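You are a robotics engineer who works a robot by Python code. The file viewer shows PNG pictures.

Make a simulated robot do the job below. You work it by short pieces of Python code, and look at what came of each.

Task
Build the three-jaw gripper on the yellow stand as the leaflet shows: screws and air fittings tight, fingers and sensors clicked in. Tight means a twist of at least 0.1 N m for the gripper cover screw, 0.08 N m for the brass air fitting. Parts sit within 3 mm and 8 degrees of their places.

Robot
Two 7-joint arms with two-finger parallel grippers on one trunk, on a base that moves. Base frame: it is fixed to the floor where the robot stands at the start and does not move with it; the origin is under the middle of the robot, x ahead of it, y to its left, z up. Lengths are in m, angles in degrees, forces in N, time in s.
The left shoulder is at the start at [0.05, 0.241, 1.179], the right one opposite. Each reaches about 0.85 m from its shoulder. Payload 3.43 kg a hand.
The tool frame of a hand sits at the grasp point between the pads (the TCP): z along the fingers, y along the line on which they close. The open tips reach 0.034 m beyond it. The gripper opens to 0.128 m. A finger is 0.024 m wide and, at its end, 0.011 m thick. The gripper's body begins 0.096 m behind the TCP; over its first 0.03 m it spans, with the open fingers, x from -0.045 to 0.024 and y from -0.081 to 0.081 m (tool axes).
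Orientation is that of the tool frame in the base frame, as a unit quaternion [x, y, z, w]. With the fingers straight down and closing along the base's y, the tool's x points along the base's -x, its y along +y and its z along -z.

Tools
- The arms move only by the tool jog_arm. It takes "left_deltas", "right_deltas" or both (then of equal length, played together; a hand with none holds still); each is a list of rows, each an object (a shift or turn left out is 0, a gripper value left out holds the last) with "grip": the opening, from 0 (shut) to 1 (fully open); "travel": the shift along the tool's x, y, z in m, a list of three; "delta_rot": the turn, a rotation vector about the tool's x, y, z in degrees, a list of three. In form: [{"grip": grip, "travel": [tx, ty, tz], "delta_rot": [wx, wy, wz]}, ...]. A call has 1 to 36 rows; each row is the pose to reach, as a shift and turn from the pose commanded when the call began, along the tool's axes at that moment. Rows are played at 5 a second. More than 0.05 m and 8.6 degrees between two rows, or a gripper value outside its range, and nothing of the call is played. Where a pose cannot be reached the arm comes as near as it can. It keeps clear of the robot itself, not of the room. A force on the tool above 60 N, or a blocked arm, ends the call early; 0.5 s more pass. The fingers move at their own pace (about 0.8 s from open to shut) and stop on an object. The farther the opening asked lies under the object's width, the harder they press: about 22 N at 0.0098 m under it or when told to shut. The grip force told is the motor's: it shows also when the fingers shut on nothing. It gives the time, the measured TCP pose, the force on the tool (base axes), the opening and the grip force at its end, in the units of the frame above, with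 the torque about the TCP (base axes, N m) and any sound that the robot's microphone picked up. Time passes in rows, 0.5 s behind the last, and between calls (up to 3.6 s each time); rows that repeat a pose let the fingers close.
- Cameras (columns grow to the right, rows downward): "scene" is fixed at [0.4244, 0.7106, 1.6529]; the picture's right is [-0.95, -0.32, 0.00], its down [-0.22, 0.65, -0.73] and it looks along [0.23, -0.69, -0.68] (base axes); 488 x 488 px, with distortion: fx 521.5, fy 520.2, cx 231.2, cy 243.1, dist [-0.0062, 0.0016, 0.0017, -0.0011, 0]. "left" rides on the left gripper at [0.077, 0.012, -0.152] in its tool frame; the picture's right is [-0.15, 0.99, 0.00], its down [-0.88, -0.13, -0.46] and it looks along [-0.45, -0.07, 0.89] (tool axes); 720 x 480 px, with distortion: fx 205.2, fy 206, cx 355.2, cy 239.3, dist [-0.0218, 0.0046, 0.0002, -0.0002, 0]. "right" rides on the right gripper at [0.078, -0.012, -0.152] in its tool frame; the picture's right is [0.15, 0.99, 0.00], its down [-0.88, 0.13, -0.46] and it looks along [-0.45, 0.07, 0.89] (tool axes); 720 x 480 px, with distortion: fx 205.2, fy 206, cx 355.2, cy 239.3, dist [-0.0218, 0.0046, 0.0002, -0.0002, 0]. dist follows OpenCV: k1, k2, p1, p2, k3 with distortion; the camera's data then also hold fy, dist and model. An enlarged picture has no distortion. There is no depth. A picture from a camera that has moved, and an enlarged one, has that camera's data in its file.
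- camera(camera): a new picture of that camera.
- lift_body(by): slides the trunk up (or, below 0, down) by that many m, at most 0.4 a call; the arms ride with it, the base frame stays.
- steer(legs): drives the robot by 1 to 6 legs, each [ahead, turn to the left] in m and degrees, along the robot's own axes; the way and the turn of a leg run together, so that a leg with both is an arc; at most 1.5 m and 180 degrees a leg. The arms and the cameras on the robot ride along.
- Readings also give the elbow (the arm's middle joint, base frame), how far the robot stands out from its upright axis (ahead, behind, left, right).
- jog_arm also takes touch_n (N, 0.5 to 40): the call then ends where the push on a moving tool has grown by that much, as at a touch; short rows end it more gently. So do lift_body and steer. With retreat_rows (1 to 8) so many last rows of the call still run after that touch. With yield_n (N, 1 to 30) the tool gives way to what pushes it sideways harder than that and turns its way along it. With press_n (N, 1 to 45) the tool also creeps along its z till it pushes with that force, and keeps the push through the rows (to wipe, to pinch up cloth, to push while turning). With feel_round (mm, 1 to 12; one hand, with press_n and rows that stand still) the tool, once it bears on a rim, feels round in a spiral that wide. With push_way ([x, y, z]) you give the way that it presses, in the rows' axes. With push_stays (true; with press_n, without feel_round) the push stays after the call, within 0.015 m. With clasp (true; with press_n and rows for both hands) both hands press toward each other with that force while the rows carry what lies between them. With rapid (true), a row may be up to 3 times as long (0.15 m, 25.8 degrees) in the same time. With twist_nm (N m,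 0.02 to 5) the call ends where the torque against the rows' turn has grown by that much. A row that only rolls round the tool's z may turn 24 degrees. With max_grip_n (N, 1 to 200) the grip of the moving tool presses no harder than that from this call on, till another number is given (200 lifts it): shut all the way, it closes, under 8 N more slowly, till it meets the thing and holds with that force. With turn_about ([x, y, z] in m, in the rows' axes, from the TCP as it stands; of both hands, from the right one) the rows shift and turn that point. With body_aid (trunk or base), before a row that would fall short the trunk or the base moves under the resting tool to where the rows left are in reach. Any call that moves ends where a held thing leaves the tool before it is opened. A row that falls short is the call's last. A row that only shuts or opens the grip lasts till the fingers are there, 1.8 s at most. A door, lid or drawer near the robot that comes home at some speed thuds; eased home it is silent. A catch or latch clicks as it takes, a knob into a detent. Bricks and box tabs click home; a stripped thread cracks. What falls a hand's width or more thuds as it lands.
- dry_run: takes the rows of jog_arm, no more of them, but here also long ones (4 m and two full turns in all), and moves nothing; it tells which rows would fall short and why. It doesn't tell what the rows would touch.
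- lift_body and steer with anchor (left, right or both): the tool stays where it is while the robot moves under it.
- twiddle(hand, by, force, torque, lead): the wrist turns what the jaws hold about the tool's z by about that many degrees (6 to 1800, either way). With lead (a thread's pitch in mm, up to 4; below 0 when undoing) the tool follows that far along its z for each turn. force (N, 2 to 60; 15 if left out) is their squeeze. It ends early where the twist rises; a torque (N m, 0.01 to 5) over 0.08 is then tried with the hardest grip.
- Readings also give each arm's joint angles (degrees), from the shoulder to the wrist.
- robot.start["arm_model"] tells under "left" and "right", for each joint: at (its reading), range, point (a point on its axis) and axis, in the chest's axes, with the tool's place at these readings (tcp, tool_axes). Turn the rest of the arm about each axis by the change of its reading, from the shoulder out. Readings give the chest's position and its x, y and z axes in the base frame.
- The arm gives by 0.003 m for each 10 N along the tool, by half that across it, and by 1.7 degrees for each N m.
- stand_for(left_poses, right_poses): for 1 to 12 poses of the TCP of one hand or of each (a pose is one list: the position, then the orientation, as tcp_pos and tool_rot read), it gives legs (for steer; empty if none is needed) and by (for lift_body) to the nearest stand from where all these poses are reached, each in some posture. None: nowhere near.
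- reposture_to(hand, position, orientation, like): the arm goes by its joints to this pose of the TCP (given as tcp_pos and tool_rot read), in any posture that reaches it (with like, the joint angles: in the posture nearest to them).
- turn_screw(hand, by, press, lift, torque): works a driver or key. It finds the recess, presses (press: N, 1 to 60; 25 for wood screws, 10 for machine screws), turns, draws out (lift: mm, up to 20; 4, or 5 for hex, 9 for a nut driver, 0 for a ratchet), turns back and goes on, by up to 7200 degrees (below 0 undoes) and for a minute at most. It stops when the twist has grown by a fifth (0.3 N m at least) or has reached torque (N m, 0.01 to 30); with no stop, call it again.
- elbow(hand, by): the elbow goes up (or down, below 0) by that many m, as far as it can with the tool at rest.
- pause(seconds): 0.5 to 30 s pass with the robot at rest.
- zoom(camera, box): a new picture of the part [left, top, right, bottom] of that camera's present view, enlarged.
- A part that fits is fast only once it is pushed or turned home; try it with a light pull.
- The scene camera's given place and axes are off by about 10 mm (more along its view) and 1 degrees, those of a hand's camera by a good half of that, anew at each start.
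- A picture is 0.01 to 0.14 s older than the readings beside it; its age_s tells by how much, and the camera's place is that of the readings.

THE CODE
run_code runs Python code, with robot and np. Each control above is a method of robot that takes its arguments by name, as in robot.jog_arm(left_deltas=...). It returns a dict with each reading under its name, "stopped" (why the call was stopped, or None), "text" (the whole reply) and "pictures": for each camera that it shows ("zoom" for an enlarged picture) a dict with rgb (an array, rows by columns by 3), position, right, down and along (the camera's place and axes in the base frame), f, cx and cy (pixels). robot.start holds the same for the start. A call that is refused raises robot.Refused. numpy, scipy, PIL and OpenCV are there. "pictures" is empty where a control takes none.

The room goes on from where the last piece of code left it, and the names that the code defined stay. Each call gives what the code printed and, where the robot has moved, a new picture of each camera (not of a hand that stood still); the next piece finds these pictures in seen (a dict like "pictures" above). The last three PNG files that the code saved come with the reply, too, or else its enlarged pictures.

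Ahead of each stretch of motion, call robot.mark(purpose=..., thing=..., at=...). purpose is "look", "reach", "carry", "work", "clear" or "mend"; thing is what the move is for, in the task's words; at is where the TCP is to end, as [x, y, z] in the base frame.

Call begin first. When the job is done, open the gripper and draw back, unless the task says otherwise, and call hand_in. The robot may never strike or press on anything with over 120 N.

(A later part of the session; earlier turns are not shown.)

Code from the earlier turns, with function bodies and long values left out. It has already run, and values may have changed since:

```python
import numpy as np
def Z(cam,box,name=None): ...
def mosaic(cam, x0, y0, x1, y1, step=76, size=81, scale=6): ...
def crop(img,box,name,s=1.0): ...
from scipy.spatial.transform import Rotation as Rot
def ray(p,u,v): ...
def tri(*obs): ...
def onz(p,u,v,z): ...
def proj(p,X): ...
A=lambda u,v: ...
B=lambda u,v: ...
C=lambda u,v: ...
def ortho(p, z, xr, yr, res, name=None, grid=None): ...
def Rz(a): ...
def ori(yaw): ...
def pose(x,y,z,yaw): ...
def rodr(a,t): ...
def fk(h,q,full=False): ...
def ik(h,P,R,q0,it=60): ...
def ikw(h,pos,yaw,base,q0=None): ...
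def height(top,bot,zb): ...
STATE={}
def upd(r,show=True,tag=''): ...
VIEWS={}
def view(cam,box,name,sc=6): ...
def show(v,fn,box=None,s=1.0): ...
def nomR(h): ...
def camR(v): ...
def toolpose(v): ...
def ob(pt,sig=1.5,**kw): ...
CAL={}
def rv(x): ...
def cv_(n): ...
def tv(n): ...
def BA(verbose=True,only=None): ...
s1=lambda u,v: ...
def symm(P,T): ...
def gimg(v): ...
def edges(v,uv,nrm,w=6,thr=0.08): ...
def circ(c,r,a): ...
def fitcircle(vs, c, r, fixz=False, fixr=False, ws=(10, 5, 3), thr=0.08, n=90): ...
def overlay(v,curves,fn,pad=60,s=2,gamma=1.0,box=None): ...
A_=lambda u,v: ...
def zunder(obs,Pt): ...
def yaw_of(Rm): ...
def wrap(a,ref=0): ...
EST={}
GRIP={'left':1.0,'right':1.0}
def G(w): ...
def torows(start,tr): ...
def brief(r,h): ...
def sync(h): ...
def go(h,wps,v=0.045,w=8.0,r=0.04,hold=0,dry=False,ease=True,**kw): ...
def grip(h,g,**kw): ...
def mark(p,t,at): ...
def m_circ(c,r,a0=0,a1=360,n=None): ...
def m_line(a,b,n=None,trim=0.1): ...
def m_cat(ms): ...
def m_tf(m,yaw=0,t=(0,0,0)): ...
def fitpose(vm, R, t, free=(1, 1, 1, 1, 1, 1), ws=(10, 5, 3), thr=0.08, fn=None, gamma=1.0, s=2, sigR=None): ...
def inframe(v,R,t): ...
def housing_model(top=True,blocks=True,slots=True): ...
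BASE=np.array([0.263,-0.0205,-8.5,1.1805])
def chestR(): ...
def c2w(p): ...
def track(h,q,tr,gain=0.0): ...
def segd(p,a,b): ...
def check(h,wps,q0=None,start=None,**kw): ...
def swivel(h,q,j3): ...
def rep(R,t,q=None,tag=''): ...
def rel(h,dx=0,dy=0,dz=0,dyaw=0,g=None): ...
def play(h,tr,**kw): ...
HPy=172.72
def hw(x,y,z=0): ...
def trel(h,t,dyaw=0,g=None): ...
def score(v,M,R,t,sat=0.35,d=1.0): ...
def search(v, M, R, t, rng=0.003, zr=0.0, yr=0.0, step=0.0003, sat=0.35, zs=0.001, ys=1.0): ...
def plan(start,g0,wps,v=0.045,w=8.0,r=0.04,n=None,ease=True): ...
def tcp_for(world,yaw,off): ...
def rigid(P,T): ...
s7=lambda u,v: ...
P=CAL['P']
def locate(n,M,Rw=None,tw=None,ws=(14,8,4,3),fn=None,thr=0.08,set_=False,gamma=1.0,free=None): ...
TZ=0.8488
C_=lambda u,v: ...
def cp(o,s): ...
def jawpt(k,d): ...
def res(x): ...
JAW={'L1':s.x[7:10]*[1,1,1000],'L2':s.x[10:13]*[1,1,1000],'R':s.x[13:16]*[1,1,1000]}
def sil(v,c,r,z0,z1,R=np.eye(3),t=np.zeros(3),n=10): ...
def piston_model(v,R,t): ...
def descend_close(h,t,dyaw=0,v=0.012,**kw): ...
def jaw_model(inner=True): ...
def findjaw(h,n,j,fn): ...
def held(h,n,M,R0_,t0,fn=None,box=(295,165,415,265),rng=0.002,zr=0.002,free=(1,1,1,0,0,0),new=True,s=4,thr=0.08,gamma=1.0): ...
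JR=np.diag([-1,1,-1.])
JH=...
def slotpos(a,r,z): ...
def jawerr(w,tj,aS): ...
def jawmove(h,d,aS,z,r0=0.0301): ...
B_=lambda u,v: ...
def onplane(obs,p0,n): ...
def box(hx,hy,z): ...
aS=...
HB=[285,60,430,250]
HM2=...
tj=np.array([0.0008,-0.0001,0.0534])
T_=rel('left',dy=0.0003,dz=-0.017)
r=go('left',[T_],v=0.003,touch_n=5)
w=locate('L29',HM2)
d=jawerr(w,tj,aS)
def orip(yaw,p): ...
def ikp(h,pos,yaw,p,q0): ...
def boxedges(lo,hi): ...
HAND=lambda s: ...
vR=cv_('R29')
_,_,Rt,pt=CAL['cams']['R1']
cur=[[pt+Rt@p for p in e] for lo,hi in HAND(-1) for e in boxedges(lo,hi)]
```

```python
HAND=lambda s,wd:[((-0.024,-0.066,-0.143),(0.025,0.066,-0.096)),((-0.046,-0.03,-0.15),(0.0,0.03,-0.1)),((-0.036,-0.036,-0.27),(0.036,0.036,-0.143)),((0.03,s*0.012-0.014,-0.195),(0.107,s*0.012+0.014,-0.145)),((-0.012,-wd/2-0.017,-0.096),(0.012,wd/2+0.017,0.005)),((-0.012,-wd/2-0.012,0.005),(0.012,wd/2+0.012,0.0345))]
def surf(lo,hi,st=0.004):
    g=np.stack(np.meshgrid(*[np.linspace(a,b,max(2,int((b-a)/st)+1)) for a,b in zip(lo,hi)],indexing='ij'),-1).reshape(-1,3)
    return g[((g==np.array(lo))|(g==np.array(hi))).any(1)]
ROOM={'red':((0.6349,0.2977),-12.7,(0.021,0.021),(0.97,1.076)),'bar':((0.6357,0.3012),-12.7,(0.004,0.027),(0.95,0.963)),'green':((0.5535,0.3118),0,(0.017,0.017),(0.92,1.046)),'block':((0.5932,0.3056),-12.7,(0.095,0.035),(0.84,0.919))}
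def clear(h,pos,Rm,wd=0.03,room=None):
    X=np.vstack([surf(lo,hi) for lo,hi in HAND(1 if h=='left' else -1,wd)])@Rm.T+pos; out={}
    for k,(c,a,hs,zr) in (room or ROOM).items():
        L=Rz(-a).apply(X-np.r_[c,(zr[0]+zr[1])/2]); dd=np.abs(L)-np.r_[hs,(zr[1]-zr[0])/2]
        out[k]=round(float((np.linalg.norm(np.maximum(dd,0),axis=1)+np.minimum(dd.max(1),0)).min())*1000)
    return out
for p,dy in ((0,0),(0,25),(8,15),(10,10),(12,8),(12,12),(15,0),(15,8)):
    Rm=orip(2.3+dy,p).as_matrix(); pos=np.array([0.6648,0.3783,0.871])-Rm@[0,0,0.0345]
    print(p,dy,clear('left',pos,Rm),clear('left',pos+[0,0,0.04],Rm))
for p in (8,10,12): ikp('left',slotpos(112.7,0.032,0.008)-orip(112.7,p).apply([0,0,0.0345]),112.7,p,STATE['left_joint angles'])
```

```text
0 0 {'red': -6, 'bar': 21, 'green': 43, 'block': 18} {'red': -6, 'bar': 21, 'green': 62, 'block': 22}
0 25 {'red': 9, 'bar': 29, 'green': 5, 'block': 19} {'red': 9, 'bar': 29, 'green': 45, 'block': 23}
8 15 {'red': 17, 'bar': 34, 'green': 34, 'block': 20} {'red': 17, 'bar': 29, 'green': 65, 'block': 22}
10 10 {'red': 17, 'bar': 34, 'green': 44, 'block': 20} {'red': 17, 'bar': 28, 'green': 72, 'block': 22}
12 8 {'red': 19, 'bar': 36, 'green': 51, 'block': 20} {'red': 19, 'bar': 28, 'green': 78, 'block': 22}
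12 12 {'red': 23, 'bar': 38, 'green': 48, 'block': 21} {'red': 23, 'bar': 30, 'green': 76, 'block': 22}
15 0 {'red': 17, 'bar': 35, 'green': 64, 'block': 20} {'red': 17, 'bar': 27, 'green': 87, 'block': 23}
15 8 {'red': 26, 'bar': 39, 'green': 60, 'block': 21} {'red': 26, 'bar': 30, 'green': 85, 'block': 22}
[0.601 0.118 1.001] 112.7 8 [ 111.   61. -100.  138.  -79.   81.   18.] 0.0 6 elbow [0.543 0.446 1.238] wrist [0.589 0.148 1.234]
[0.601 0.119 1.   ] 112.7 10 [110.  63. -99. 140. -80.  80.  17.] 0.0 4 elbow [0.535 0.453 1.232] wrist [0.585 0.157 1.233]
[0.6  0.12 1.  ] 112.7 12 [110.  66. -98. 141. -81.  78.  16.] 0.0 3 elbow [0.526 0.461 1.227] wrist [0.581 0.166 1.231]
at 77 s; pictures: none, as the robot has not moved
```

```python
PITCH={'left':0.0,'right':0.0}
def plan6(h,wps,v=0.045,w=7.8,r=0.04,start=None):
    # waypoints (x,y,z,yaw,grip,pitch)
    st=np.r_[EST[h],GRIP[h],PITCH[h]] if start is None else np.array(start,float)
    a=plan(st[:4],st[4],[p[:5] for p in wps],v,w,r); b=plan(st[:4],st[5],[tuple(p[:4])+(p[5],) for p in wps],v,w,r)
    return np.c_[a,b[:,4]]
def rows6(h,tr):
    Rs=orip(EST[h][3],PITCH[h])
    return [dict(travel=[float(x) for x in Rs.inv().apply(p[:3]-EST[h][:3])],delta_rot=[float(x) for x in np.degrees((Rs.inv()*orip(p[3],p[5])).as_rotvec())],grip=float(np.clip(p[4],0,1))) for p in tr]
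def play6(h,tr,**kw):
    r=robot.jog_arm(**{h+'_deltas':rows6(h,tr)},**kw); upd(r,False)
    full=np.vstack([np.r_[EST[h],GRIP[h],PITCH[h]],tr]); e=tr[-1]
    if r['stopped']:
        tt=np.linspace(0,len(full)-1,600); dn=np.stack([np.interp(tt,np.arange(len(full)),full[:,k]) for k in range(6)],1)
        e=dn[np.linalg.norm(dn[:,:3]-np.array(r[h+'_tcp_pos']),axis=1).argmin()]
    EST[h]=e[:4].copy(); GRIP[h]=e[4]; PITCH[h]=e[5]; brief(r,h); return r
def check6(h,tr,room=None,dry=True):
    cl={}
    for p in tr:
        for k,x in clear(h,p[:3],orip(p[3],p[5] if len(p)>5 else 0).as_matrix(),max(0.01,p[4]*0.128),room).items(): cl[k]=min(cl.get(k,999),x)
    print(len(tr),'rows, clearance',cl)
    if dry: print(robot.dry_run(**{h+'_deltas':rows6(h,tr if tr.shape[1]>5 else np.c_[tr,0*tr[:,0]])})['text'])
EST['left']=np.array([0.6472,0.0805,0.9974,-7.27])
mark('clear','jaw',EST['left']); r=grip('left',G(0.026))
j=JAW['L2']; yw=j[2]+8; g=G(0.03)
HV=np.array([j[0]+0.002,j[1],0.905])-orip(yw,12).apply([0,0,0.0345]); print(HV)
x,y=EST['left'][:2]
W=[(x,y,1.05,-7.3,G(0.026),0),(0.745,0.2,1.04,2,g,8),(0.745,0.385,1.0,yw,g,12),(HV[0],HV[1],0.975,yw,g,12),(*HV,yw,g,12)]
tr=plan6('left',W,r=[0.02,0.06,0.04,0.02]); check6('left',tr)
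```

```text
t 77.9 | stopped: None
  left tcp [0.6482, 0.0808, 0.9985] yaw -7.22 tilt [ 0.34 -0.14] est [ 0.6472  0.0805  0.9974 -7.27  ] F [-0.5, 0.0, -0.4] T [0.01, 0.02, 0.0] w 0.0263 gf 0.0 q [117.5, 42.5, -110.0, 122.0, -73.5, 79.0, -104.4]
  >> left joints allow a turn about the tool's z of: [70.0, -290.0]
[0.6719 0.3796 0.9387]
16 rows, clearance {'red': 19, 'bar': 27, 'green': 73, 'block': 22}
every row is in reach
at 78 s; pictures: scene, left
```

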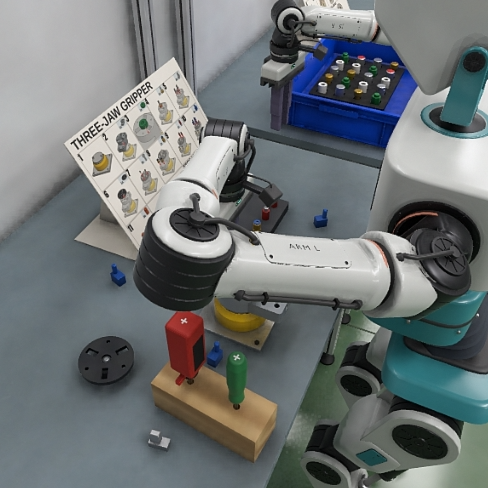

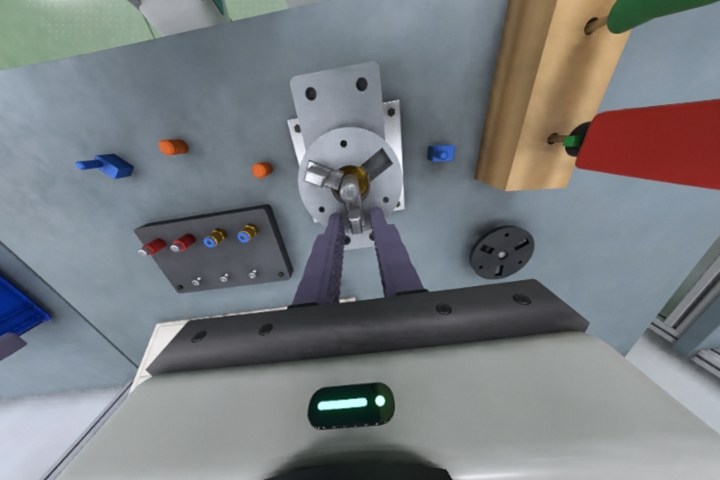

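```python
tr=plan6('left',W,r=[0.02,0.06,0.04,0.02],v=0.036)
mark('reach','jaw',HV)
r=play6('left',tr)
jl=findjaw('left','L30',JAW['L2'],'a.png')
view('scene',[130,290,240,455],'S30'); show(VIEWS['S30'],'b.png',s=1.3)
```

```text
t 81.7 | stopped: None
  left tcp [0.6702, 0.3786, 0.9411] yaw 10.15 tilt [-11.71  -2.07] est [ 0.6719  0.3796  0.9387 10.3123] F [-0.7, -0.7, -0.7] T [0.01, -0.03, 0.02] w 0.0302 gf 0.0 q [112.6, 83.6, -116.3, 102.8, -81.2, 95.3, -142.7]
  >> left joints allow a turn about the tool's z of: [30.0, -310.0]
L30 pos [0.6622 0.3782 0.8488] yaw 1.63 tilt [0. 0.] (0.44, 103, 151)
in tool [-0.0106  0.0006  0.0913] -8.557735571862992 0.9150594595453069
at 82 s; pictures: scene, left, a.png, b.png
```

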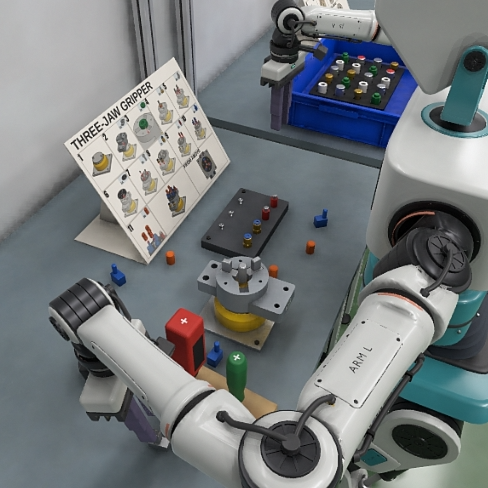

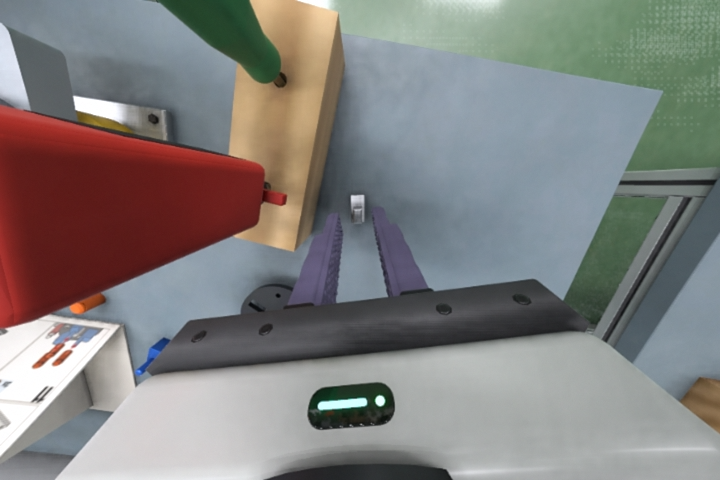

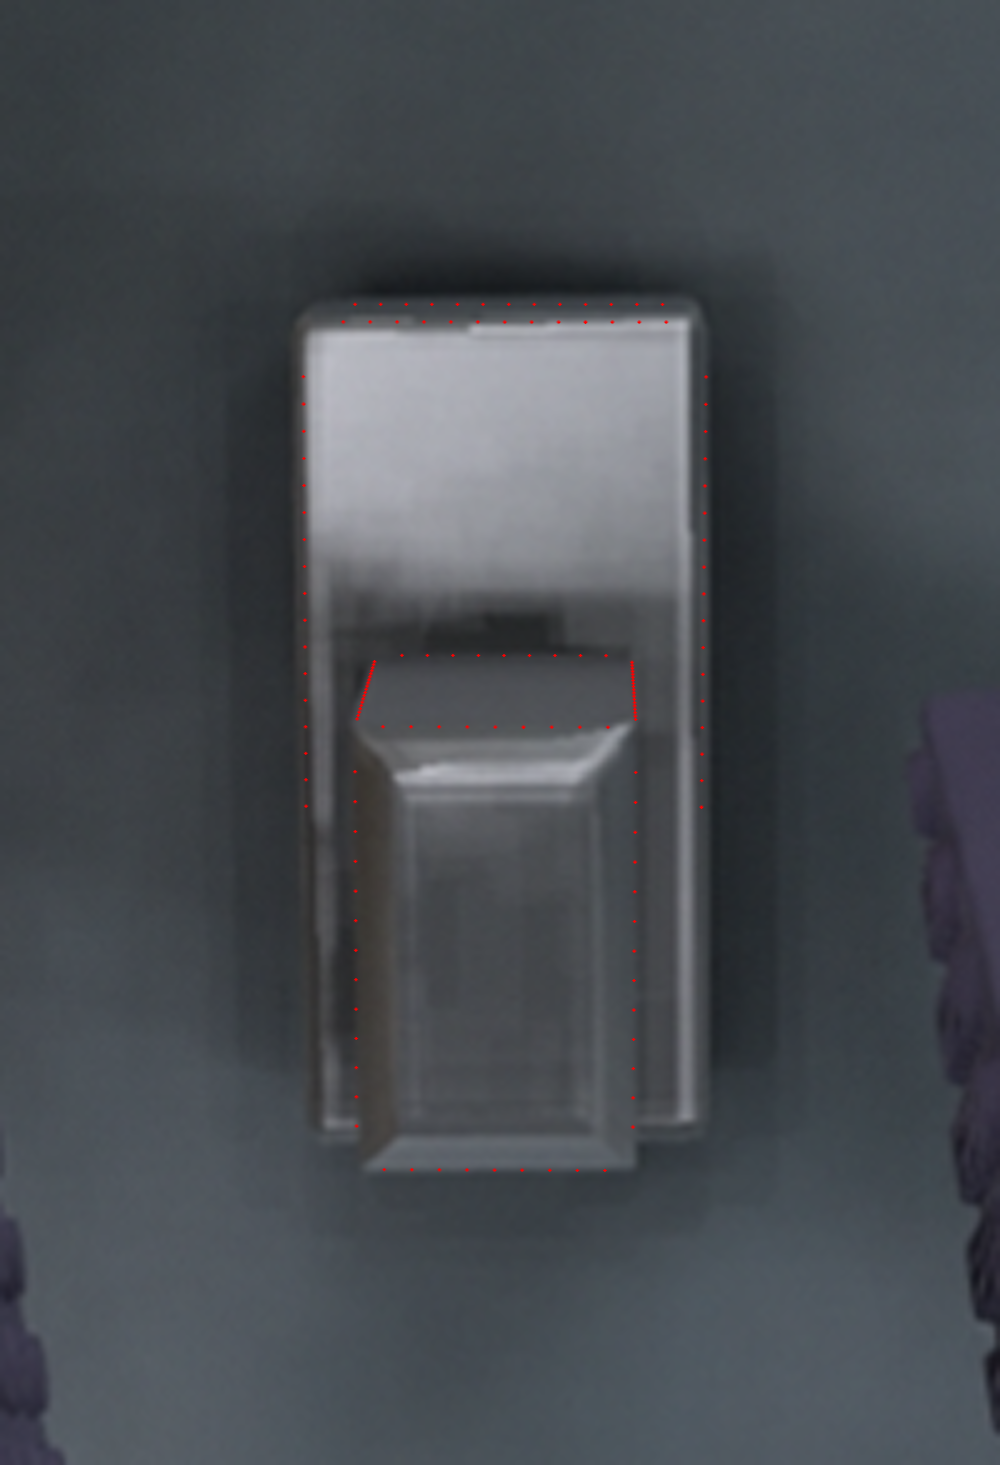

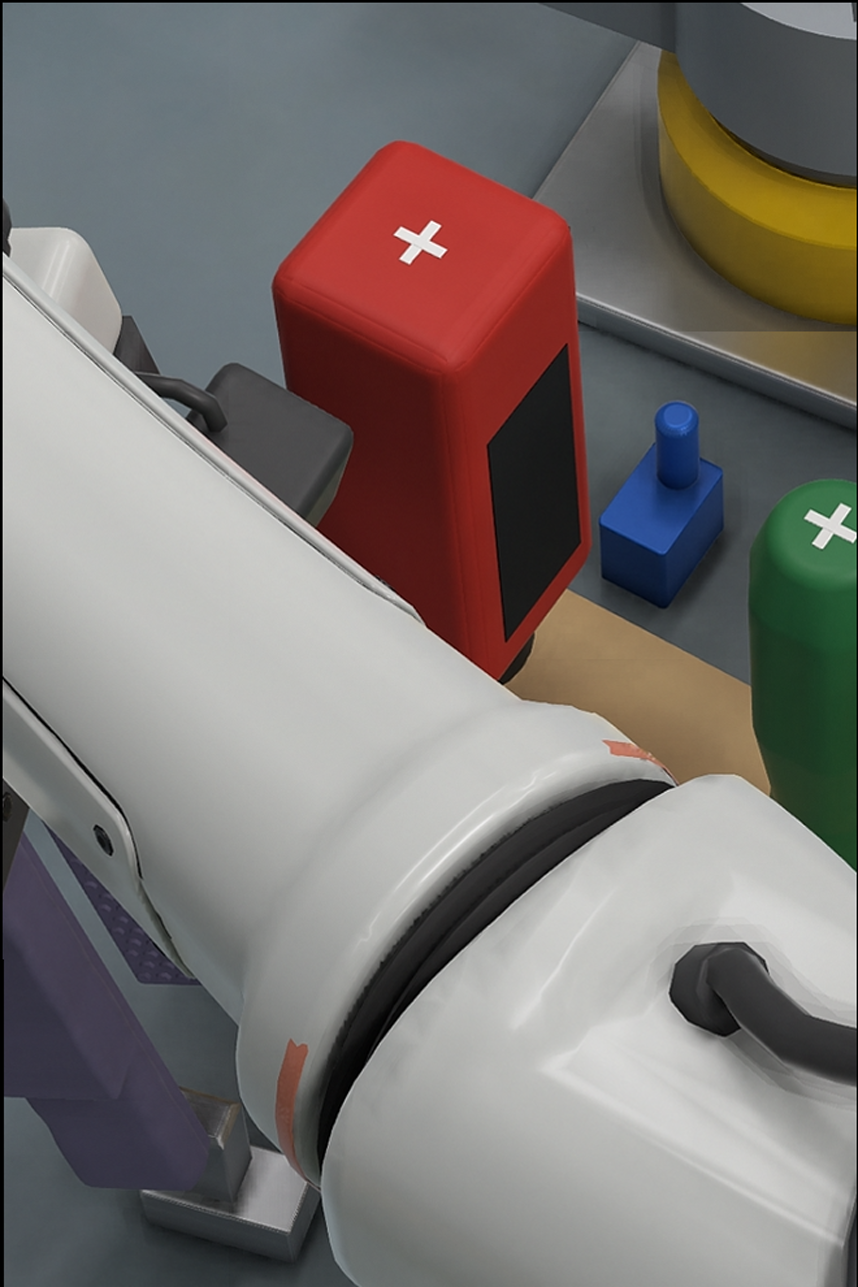

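```python
view('scene',[195,245,300,335],'S30b'); show(VIEWS['S30b'],'a.png',s=2.5)
w=cv_('L30'); EST['left']=np.r_[w['pt'],10.3]
Rm=orip(10.3,12).as_matrix(); T_=np.array([0.6622+0.0012,0.3782+0.0002,TZ+0.0225])-Rm@[0,0,0.0345]; print(T_-w['pt'])
g=G(0.03); W=[(T_[0],T_[1],EST['left'][2]-0.012,10.3,g,12),(*T_,10.3,g,12)]
tr=plan6('left',W,v=0.012,r=0.005); tr=np.vstack([tr,np.r_[T_,10.3,0,12]])
mark('reach','jaw',T_)
r=play6('left',tr)
JRp=Rot.from_euler('y',-12,degrees=True).as_matrix()@JR
t0=Rm.T@(np.array([0.6622,0.3782,TZ])-T_); print(t0)
Rj,tj=held('left','L31',JH,JRp,t0,'b.png',zr=0,free=(1,1,0,0,0,0))
```

```text
[-0.0003  0.0004 -0.0353]
t 83.6 | stopped: None
  left tcp [0.6716, 0.3815, 0.9032] yaw 10.15 tilt [-11.71  -2.07] est [ 0.6705  0.3797  0.905  10.3   ] F [0.2, 0.0, 0.5] T [0.01, 0.03, 0.0] w 0.0095 gf 22.1 q [107.8, 82.9, -118.0, 101.7, -82.8, 89.1, -143.8]
  >> left joints allow a turn about the tool's z of: [20.0, -310.0]
[-0.0035  0.      0.0568]
held [-0.0024 -0.      0.0568] [0. 0. 0.] (0.51, 47, 71) 0.98
at 84 s; pictures: scene, left, a.png, b.png
```

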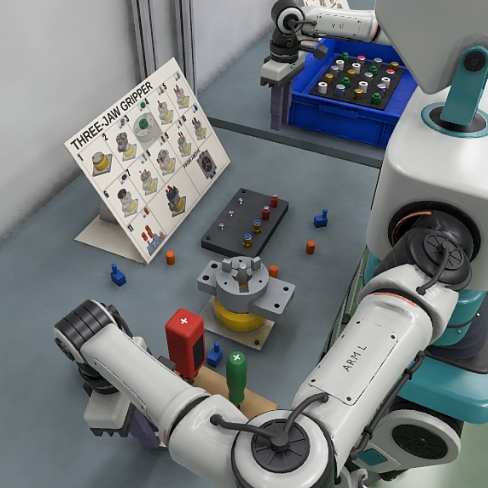

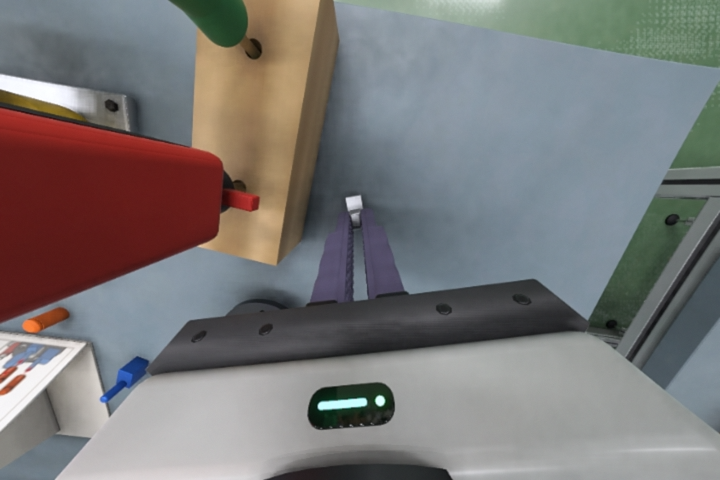

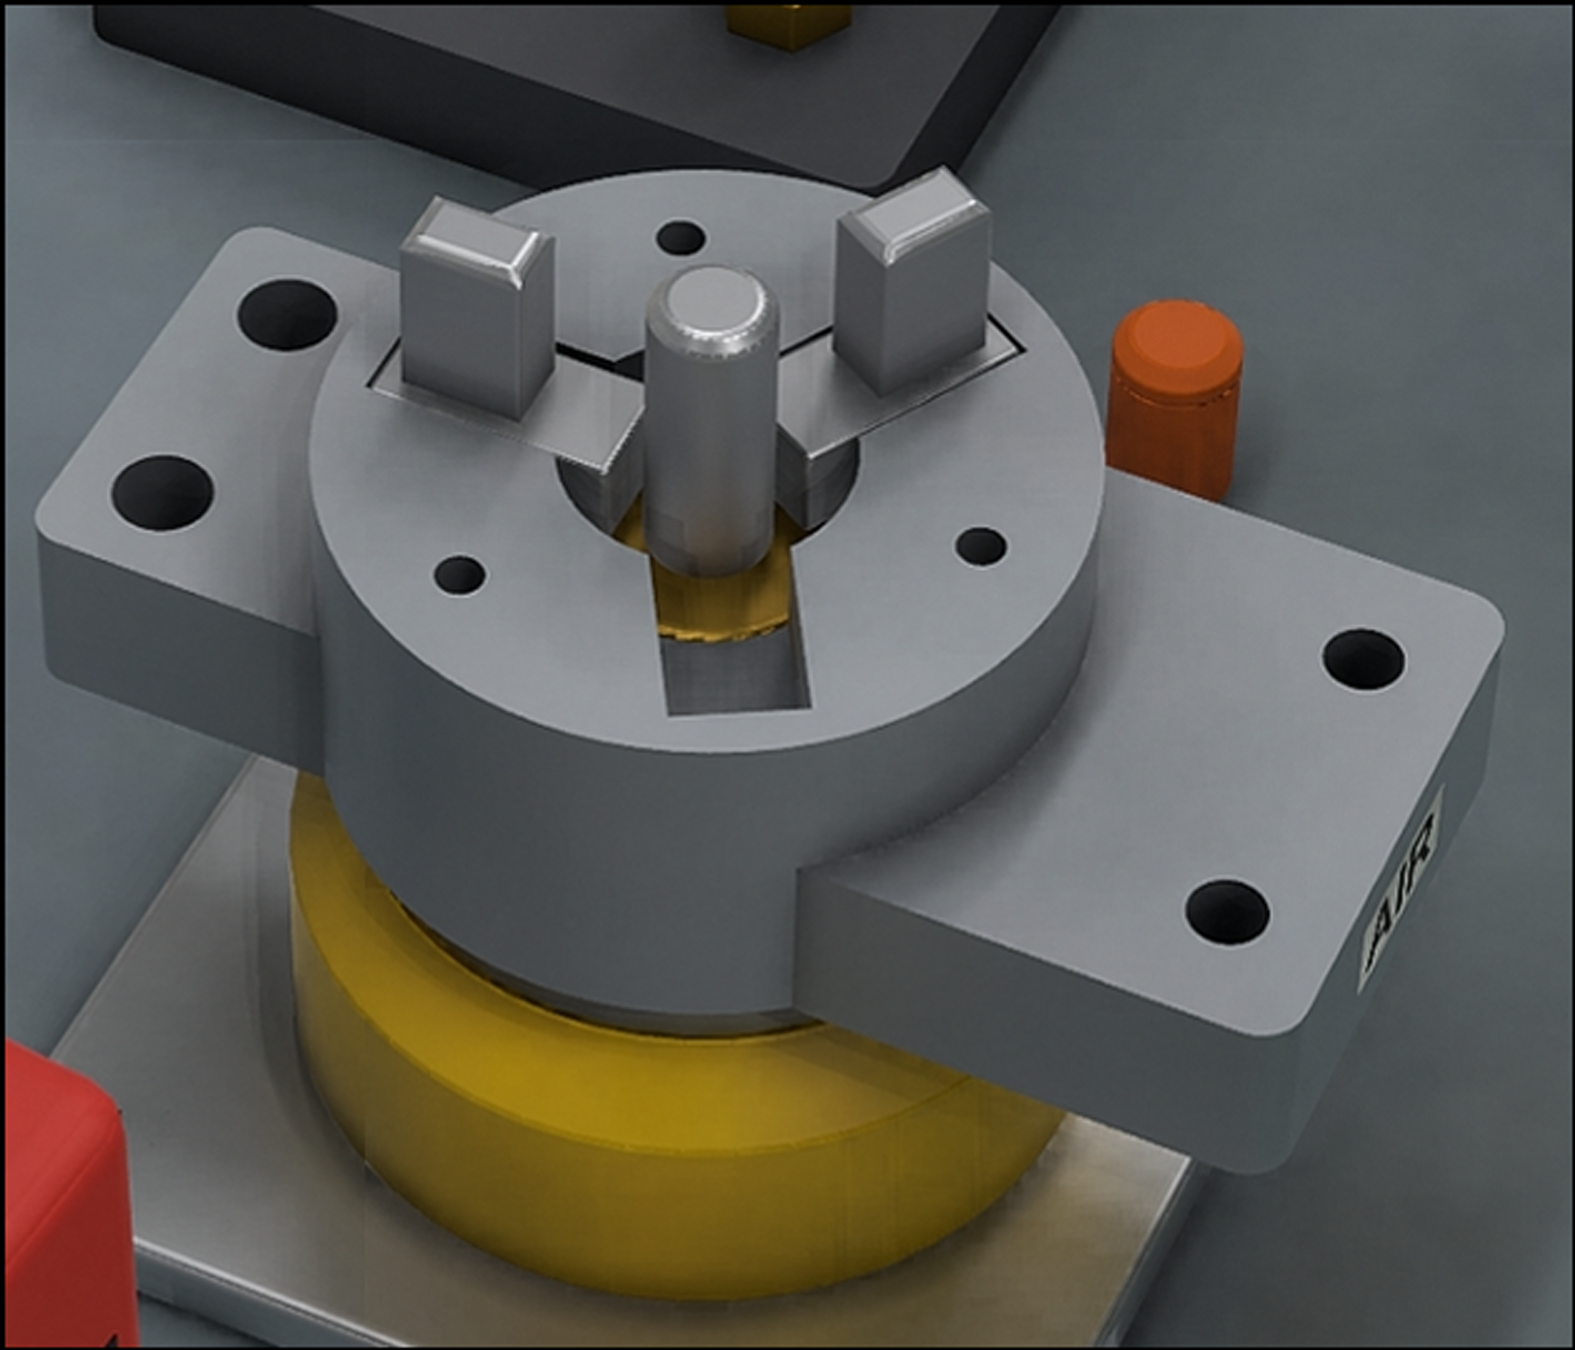

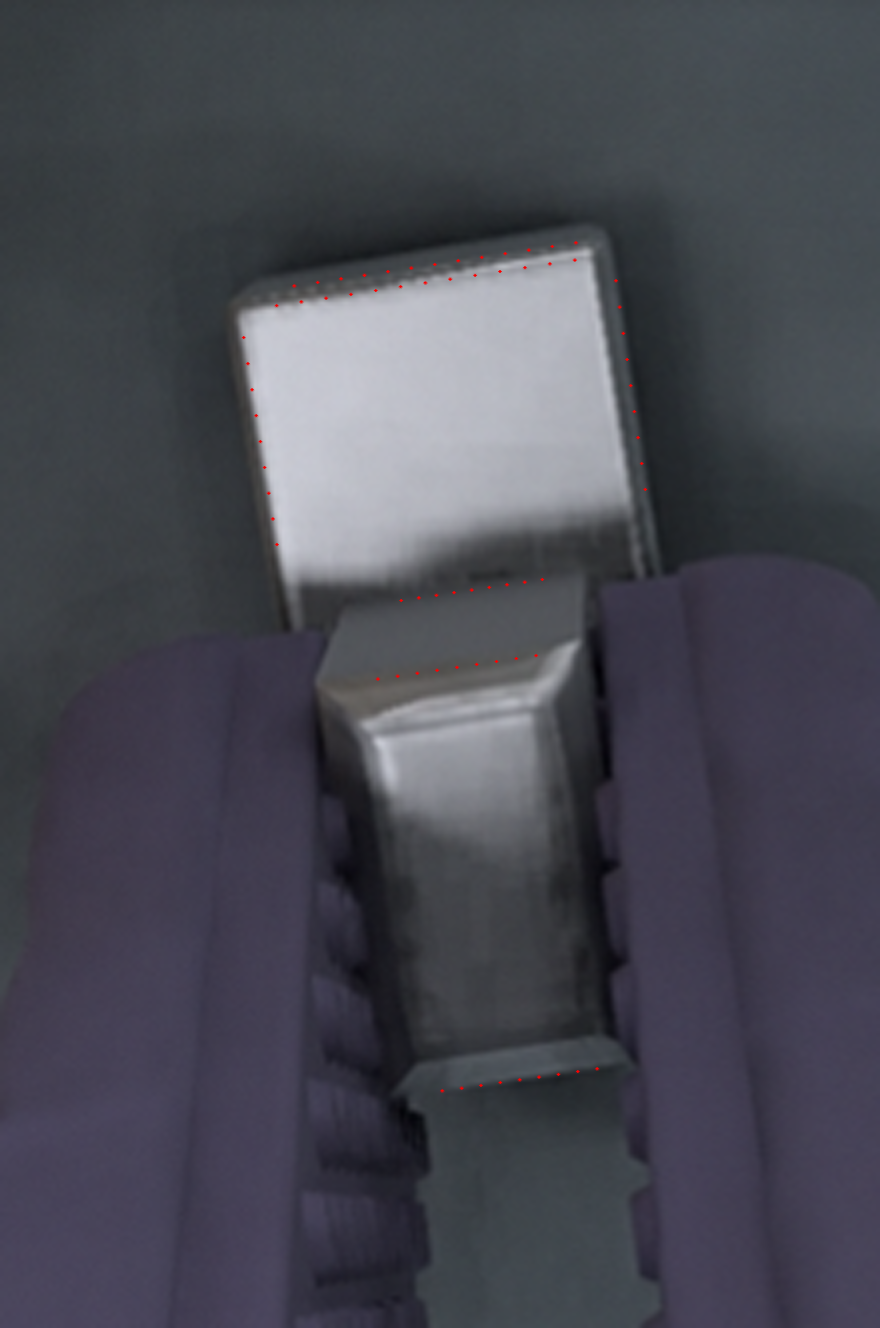

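```python
tj=np.array([-0.0022,-0.0002,0.056]); aS=HPy-60
Rm=orip(aS,12).as_matrix(); T_=slotpos(aS,0.0335,0.005)-Rm@tj; x,y=EST['left'][:2]
W=[(x,y,0.975,10.3,0,12),(0.735,0.37,1.03,20,0,12),(0.72,0.19,1.06,70,0,12),(T_[0],T_[1],1.06,aS,0,12),(*T_,aS,0,12)]
tr=plan6('left',W,r=[0.02,0.05,0.06,0.02],v=0.04); check6('left',tr); print(T_)
```

```text
21 rows, clearance {'red': 18, 'bar': 34, 'green': 58, 'block': 29}
every row is in reach
[0.5986 0.1237 1.0187]
at 84 s; pictures: scene
```

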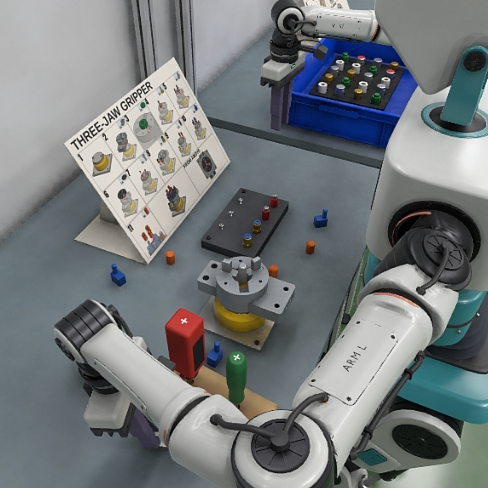

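```python
Tq=slotpos(aS,0.0302,-0.016)-Rm@tj
print(robot.dry_run(left_deltas=rows6('left',np.vstack([tr,np.r_[Tq,aS,0,12]])))['text'])
mark('carry','jaw',T_)
r=play6('left',tr)
view('left',[270,90,450,250],'L32'); w=locate('L32',HM2,set_=True,fn='a.png'); d=jawerr(w,tj,aS)
print('jaw up axis tilt',np.degrees((w['Rt']@JRp)[:2,2]))
Rj,t2=held('left','L32',JH,JRp,tj,'b.png',zr=0,rng=0.0006,free=(1,1,0,0,0,0),new=False)
```

```text
every row is in reach
t 88.0 | stopped: None
  left tcp [0.6008, 0.1241, 1.0185] yaw 112.54 tilt [  4.77 -11.13] est [  0.5986   0.1237   1.0187 112.72  ] F [-0.4, -0.2, -1.4] T [0.01, -0.03, -0.01] w 0.0094 gf 22.2 q [131.7, 63.5, -117.8, 140.0, -73.5, 71.8, 12.7]
  >> left joints allow a turn about the tool's z of: [180.0, -160.0]
located left [  0.6008   0.1236   1.0177 112.718 ] tilt [  4.81 -11.03] vs est [ 2.23 -0.1  -0.98 -0.  ] vs reading [ 0.77 -0.91 -0.41] (0.26, 244, 258)
post radial, tangential, height [32.4278 -2.1995  4.0373] yaw err -0.0020139185597827236
jaw up axis tilt [-0.2116  0.0458]
held [-0.0021  0.0001  0.056 ] [0. 0. 0.] (0.35, 54, 71) 0.98
at 88 s; pictures: scene, left, a.png, b.png
```

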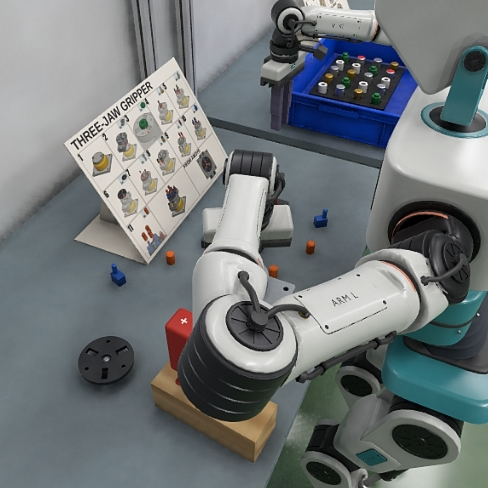

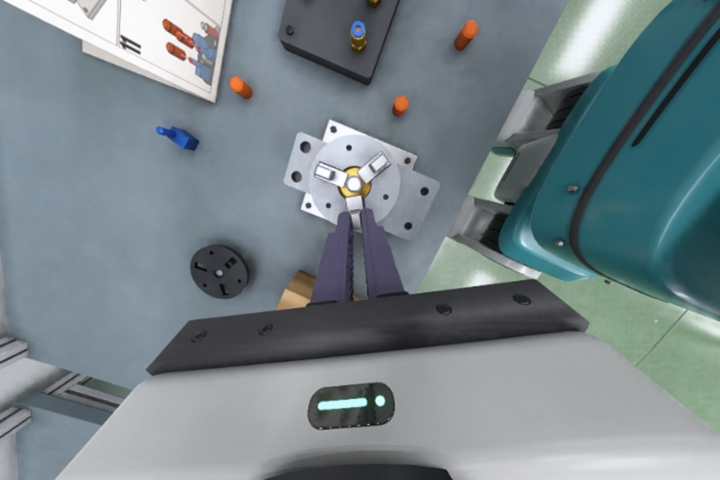

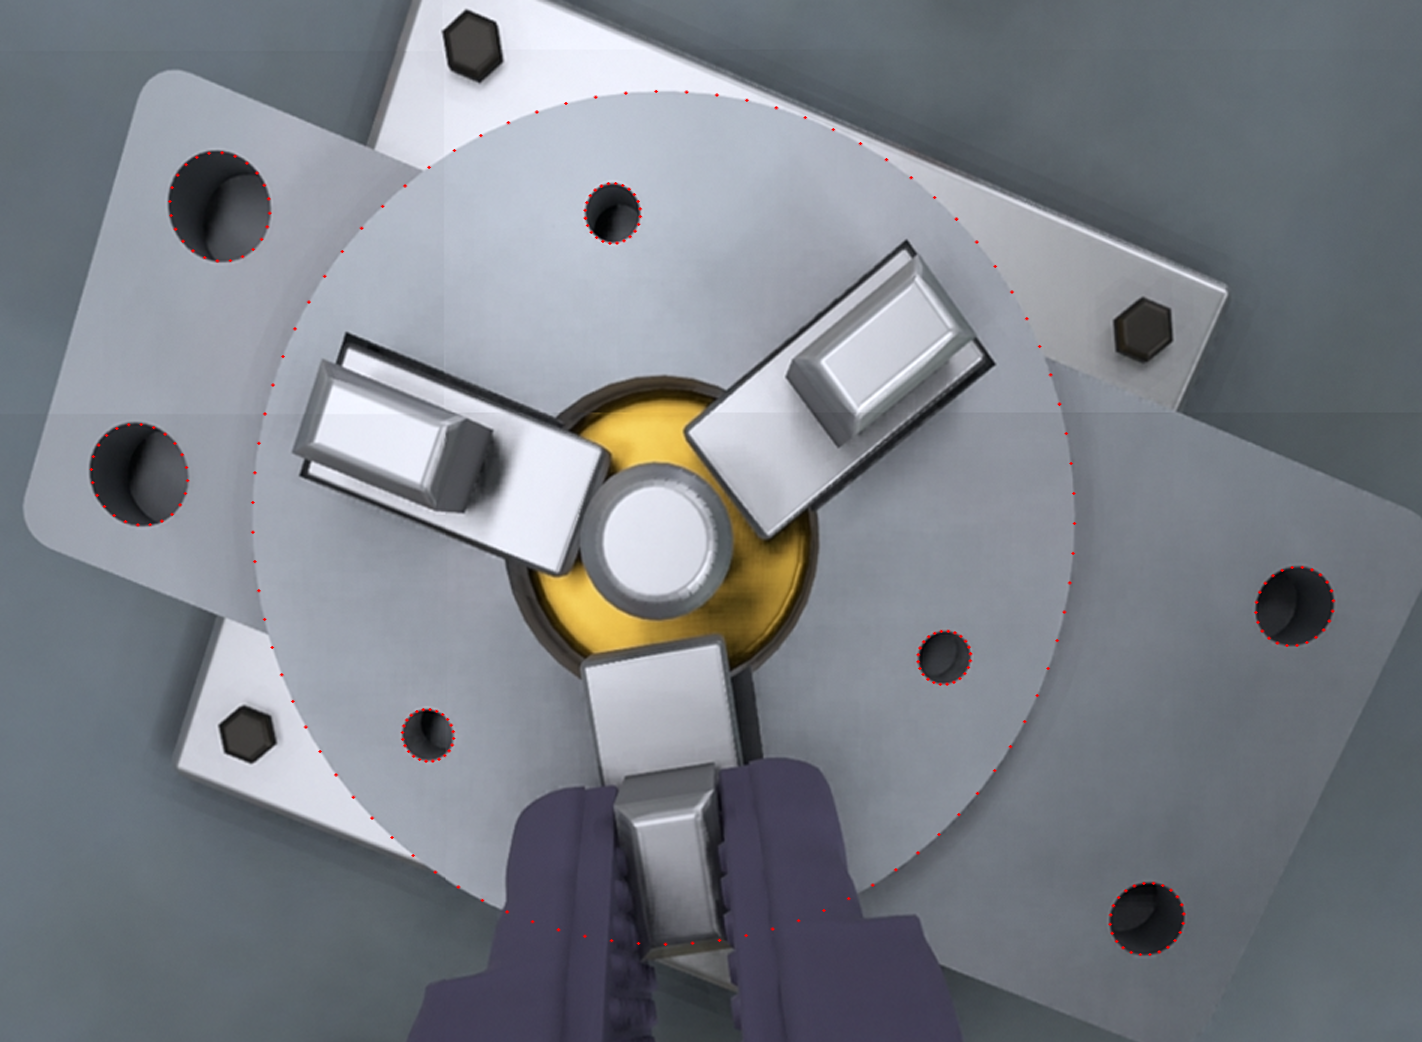

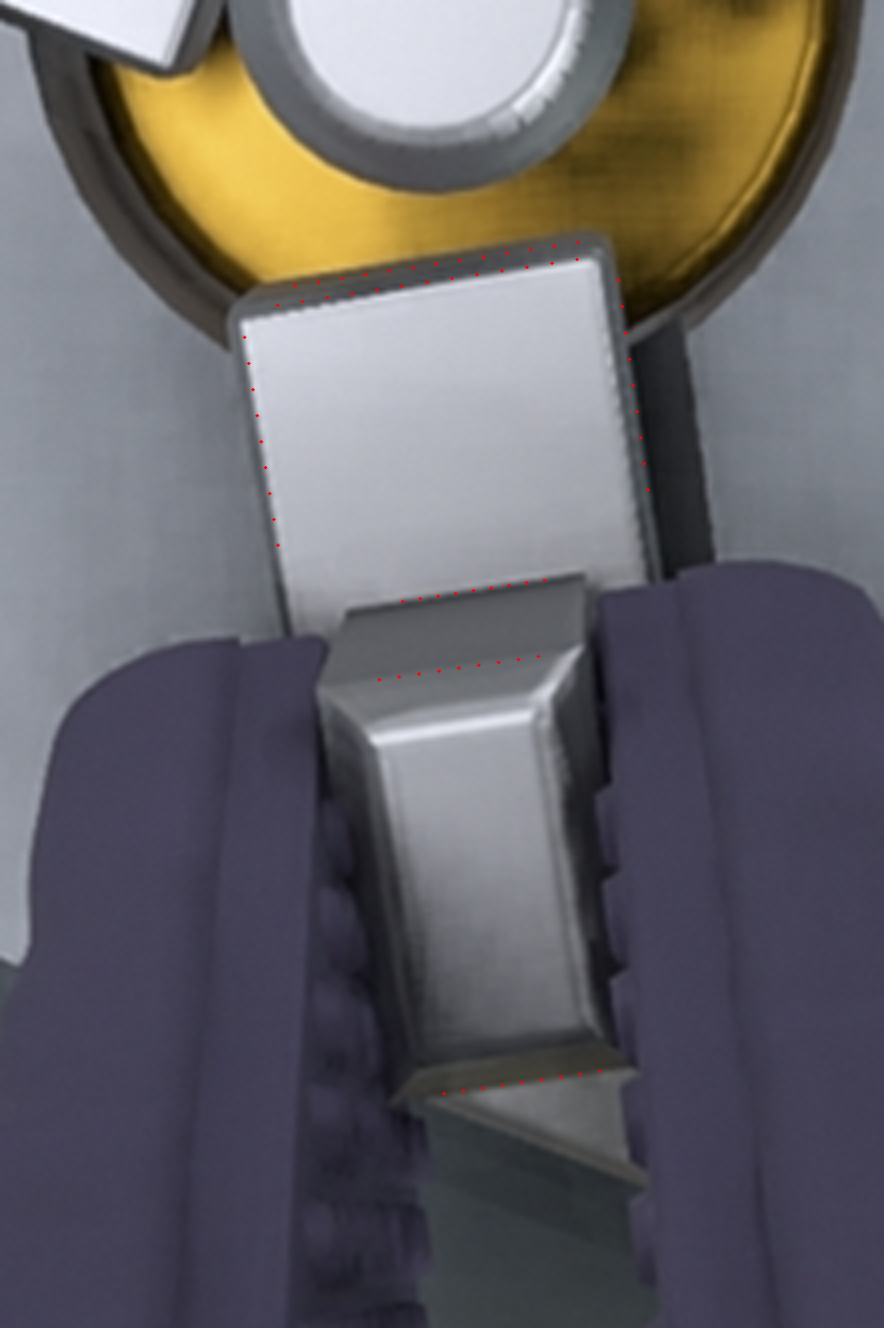

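```python
tj=np.array([-0.002,-0.0001,0.056]); d=jawerr(w,tj,aS)
def go6(h,wps,v=0.045,r=0.04,**kw):
    wps=[tuple(p)+((GRIP[h],PITCH[h]) if len(p)==4 else (PITCH[h],) if len(p)==5 else ()) for p in wps]
    return play6(h,plan6(h,wps,v=v,r=r),**kw)
T_=jawmove('left',d,aS,0.0012,0.0302); mark('carry','jaw',T_)
r=go6('left',[T_],v=0.003)
view('left',[270,90,450,250],'L33'); w=locate('L33',HM2,set_=True); d=jawerr(w,tj,aS)
show(VIEWS['L33'],'a.png',[350,450,700,850],3)
```

```text
post radial, tangential, height [32.2322 -2.0994  4.079 ] yaw err -0.0020139185597827236
t 88.7 | stopped: None
  left tcp [0.5988, 0.121, 1.0171] yaw 112.54 tilt [  4.74 -10.97] est [  0.5997   0.1209   1.0149 112.72  ] F [-0.6, -0.1, -0.6] T [0.04, 0.0, 0.02] w 0.0094 gf 22.3 q [131.3, 62.9, -117.8, 140.2, -74.0, 71.3, 13.4]
  >> left joints allow a turn about the tool's z of: [180.0, -160.0]
located left [  0.5998   0.1215   1.0152 112.769 ] tilt [  4.78 -10.98] vs est [0.07 0.61 0.34 0.05] vs reading [ 0.71  0.5  -1.18] (0.26, 244, 258)
post radial, tangential, height [30.7965 -0.2883  1.5296] yaw err 0.049001350466767235
at 89 s; pictures: scene, a.png
```

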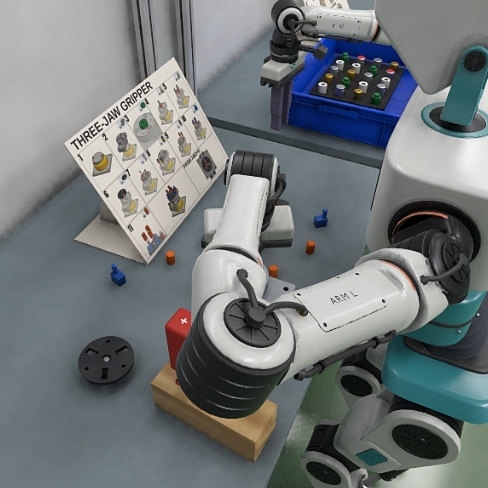

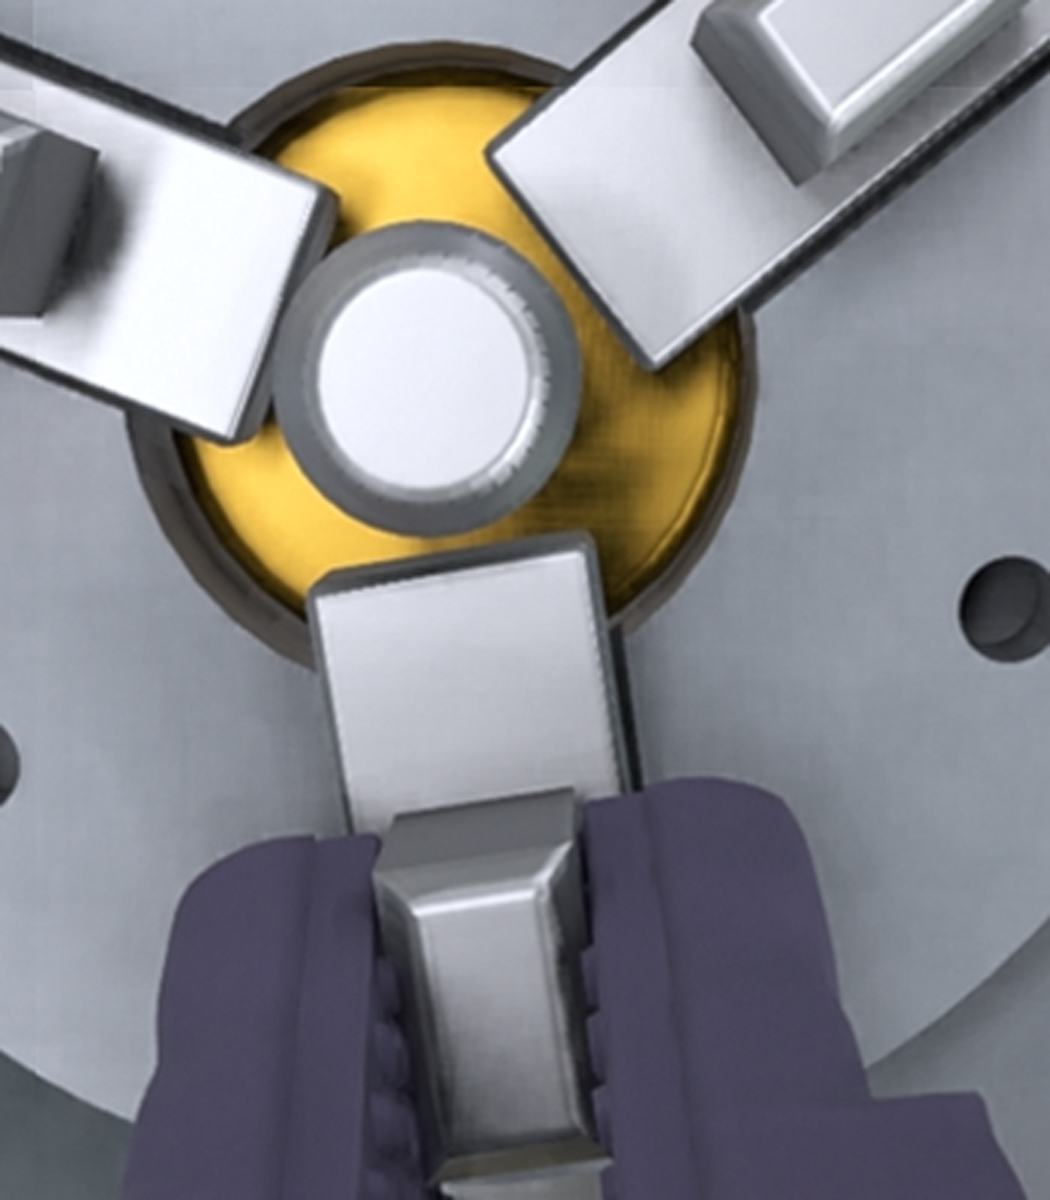

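```python
W=[jawmove('left',d,aS,0.0005,0.0303),jawmove('left',d,aS,-0.0162,0.0303)]
mark('carry','jaw',jawmove('left',d,aS,-0.014,0.0303))
tr=np.vstack([np.r_[W[0],0,12],plan6('left',[W[1]+(0,12)],v=0.003,start=W[0]+(0,12))])
r=play6('left',tr,touch_n=5)
view('left',[270,90,450,250],'L34'); w=locate('L34',HM2); d=jawerr(w,tj,aS)
show(VIEWS['L34'],'a.png',[150,250,900,900],2)
# cover geometry
cc=(P['c1']+P['c2']+P['c3'])/3; print(cc,[ (round(np.linalg.norm((P[k]-cc)[:2]),4),round(np.degrees(np.arctan2(*(P[k]-cc)[1::-1])),2)) for k in('c1','c2','c3')])
g=((VIEWS['L25c']['rgb']/255.)**0.55*255).astype(np.uint8); show(g,'b.png',s=2)
```

```text
t 90.1 | stopped: stopped in row 4 (left hand): the force on the tool changed by as much as was asked; the commanded pose now lies on the row's line, as far along as the tool got
  left tcp [0.5985, 0.1214, 1.0126] yaw 112.54 tilt [  4.77 -11.13] est [  0.5997   0.1209   1.0126 112.72  ] F [-0.1, 0.9, 0.7] T [-0.01, 0.02, -0.02] w 0.0094 gf 21.8 q [130.8, 63.0, -117.9, 140.5, -74.6, 71.0, 13.7]
  >> left joints allow a turn about the tool's z of: [180.0, -160.0]
  >> stopped in row 4 (left hand): the force on the tool changed by as much as was asked; the commanded pose now lies on the row's line, as far along as the tool got
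located left [  0.5987   0.121    1.0124 112.7374] tilt [  4.81 -11.02] vs est [-0.95  0.06 -0.25  0.02] vs reading [ 0.13 -0.38 -0.59] (0.28, 247, 258)
post radial, tangential, height [30.6765  0.8436 -1.3268] yaw err 0.0173578260753402
[0.8019 0.2773 0.8785] [(np.float64(0.0362), np.float64(-67.32)), (np.float64(0.0361), np.float64(172.52)), (np.float64(0.0361), np.float64(52.78))]
at 90 s; pictures: scene, a.png, b.png
```

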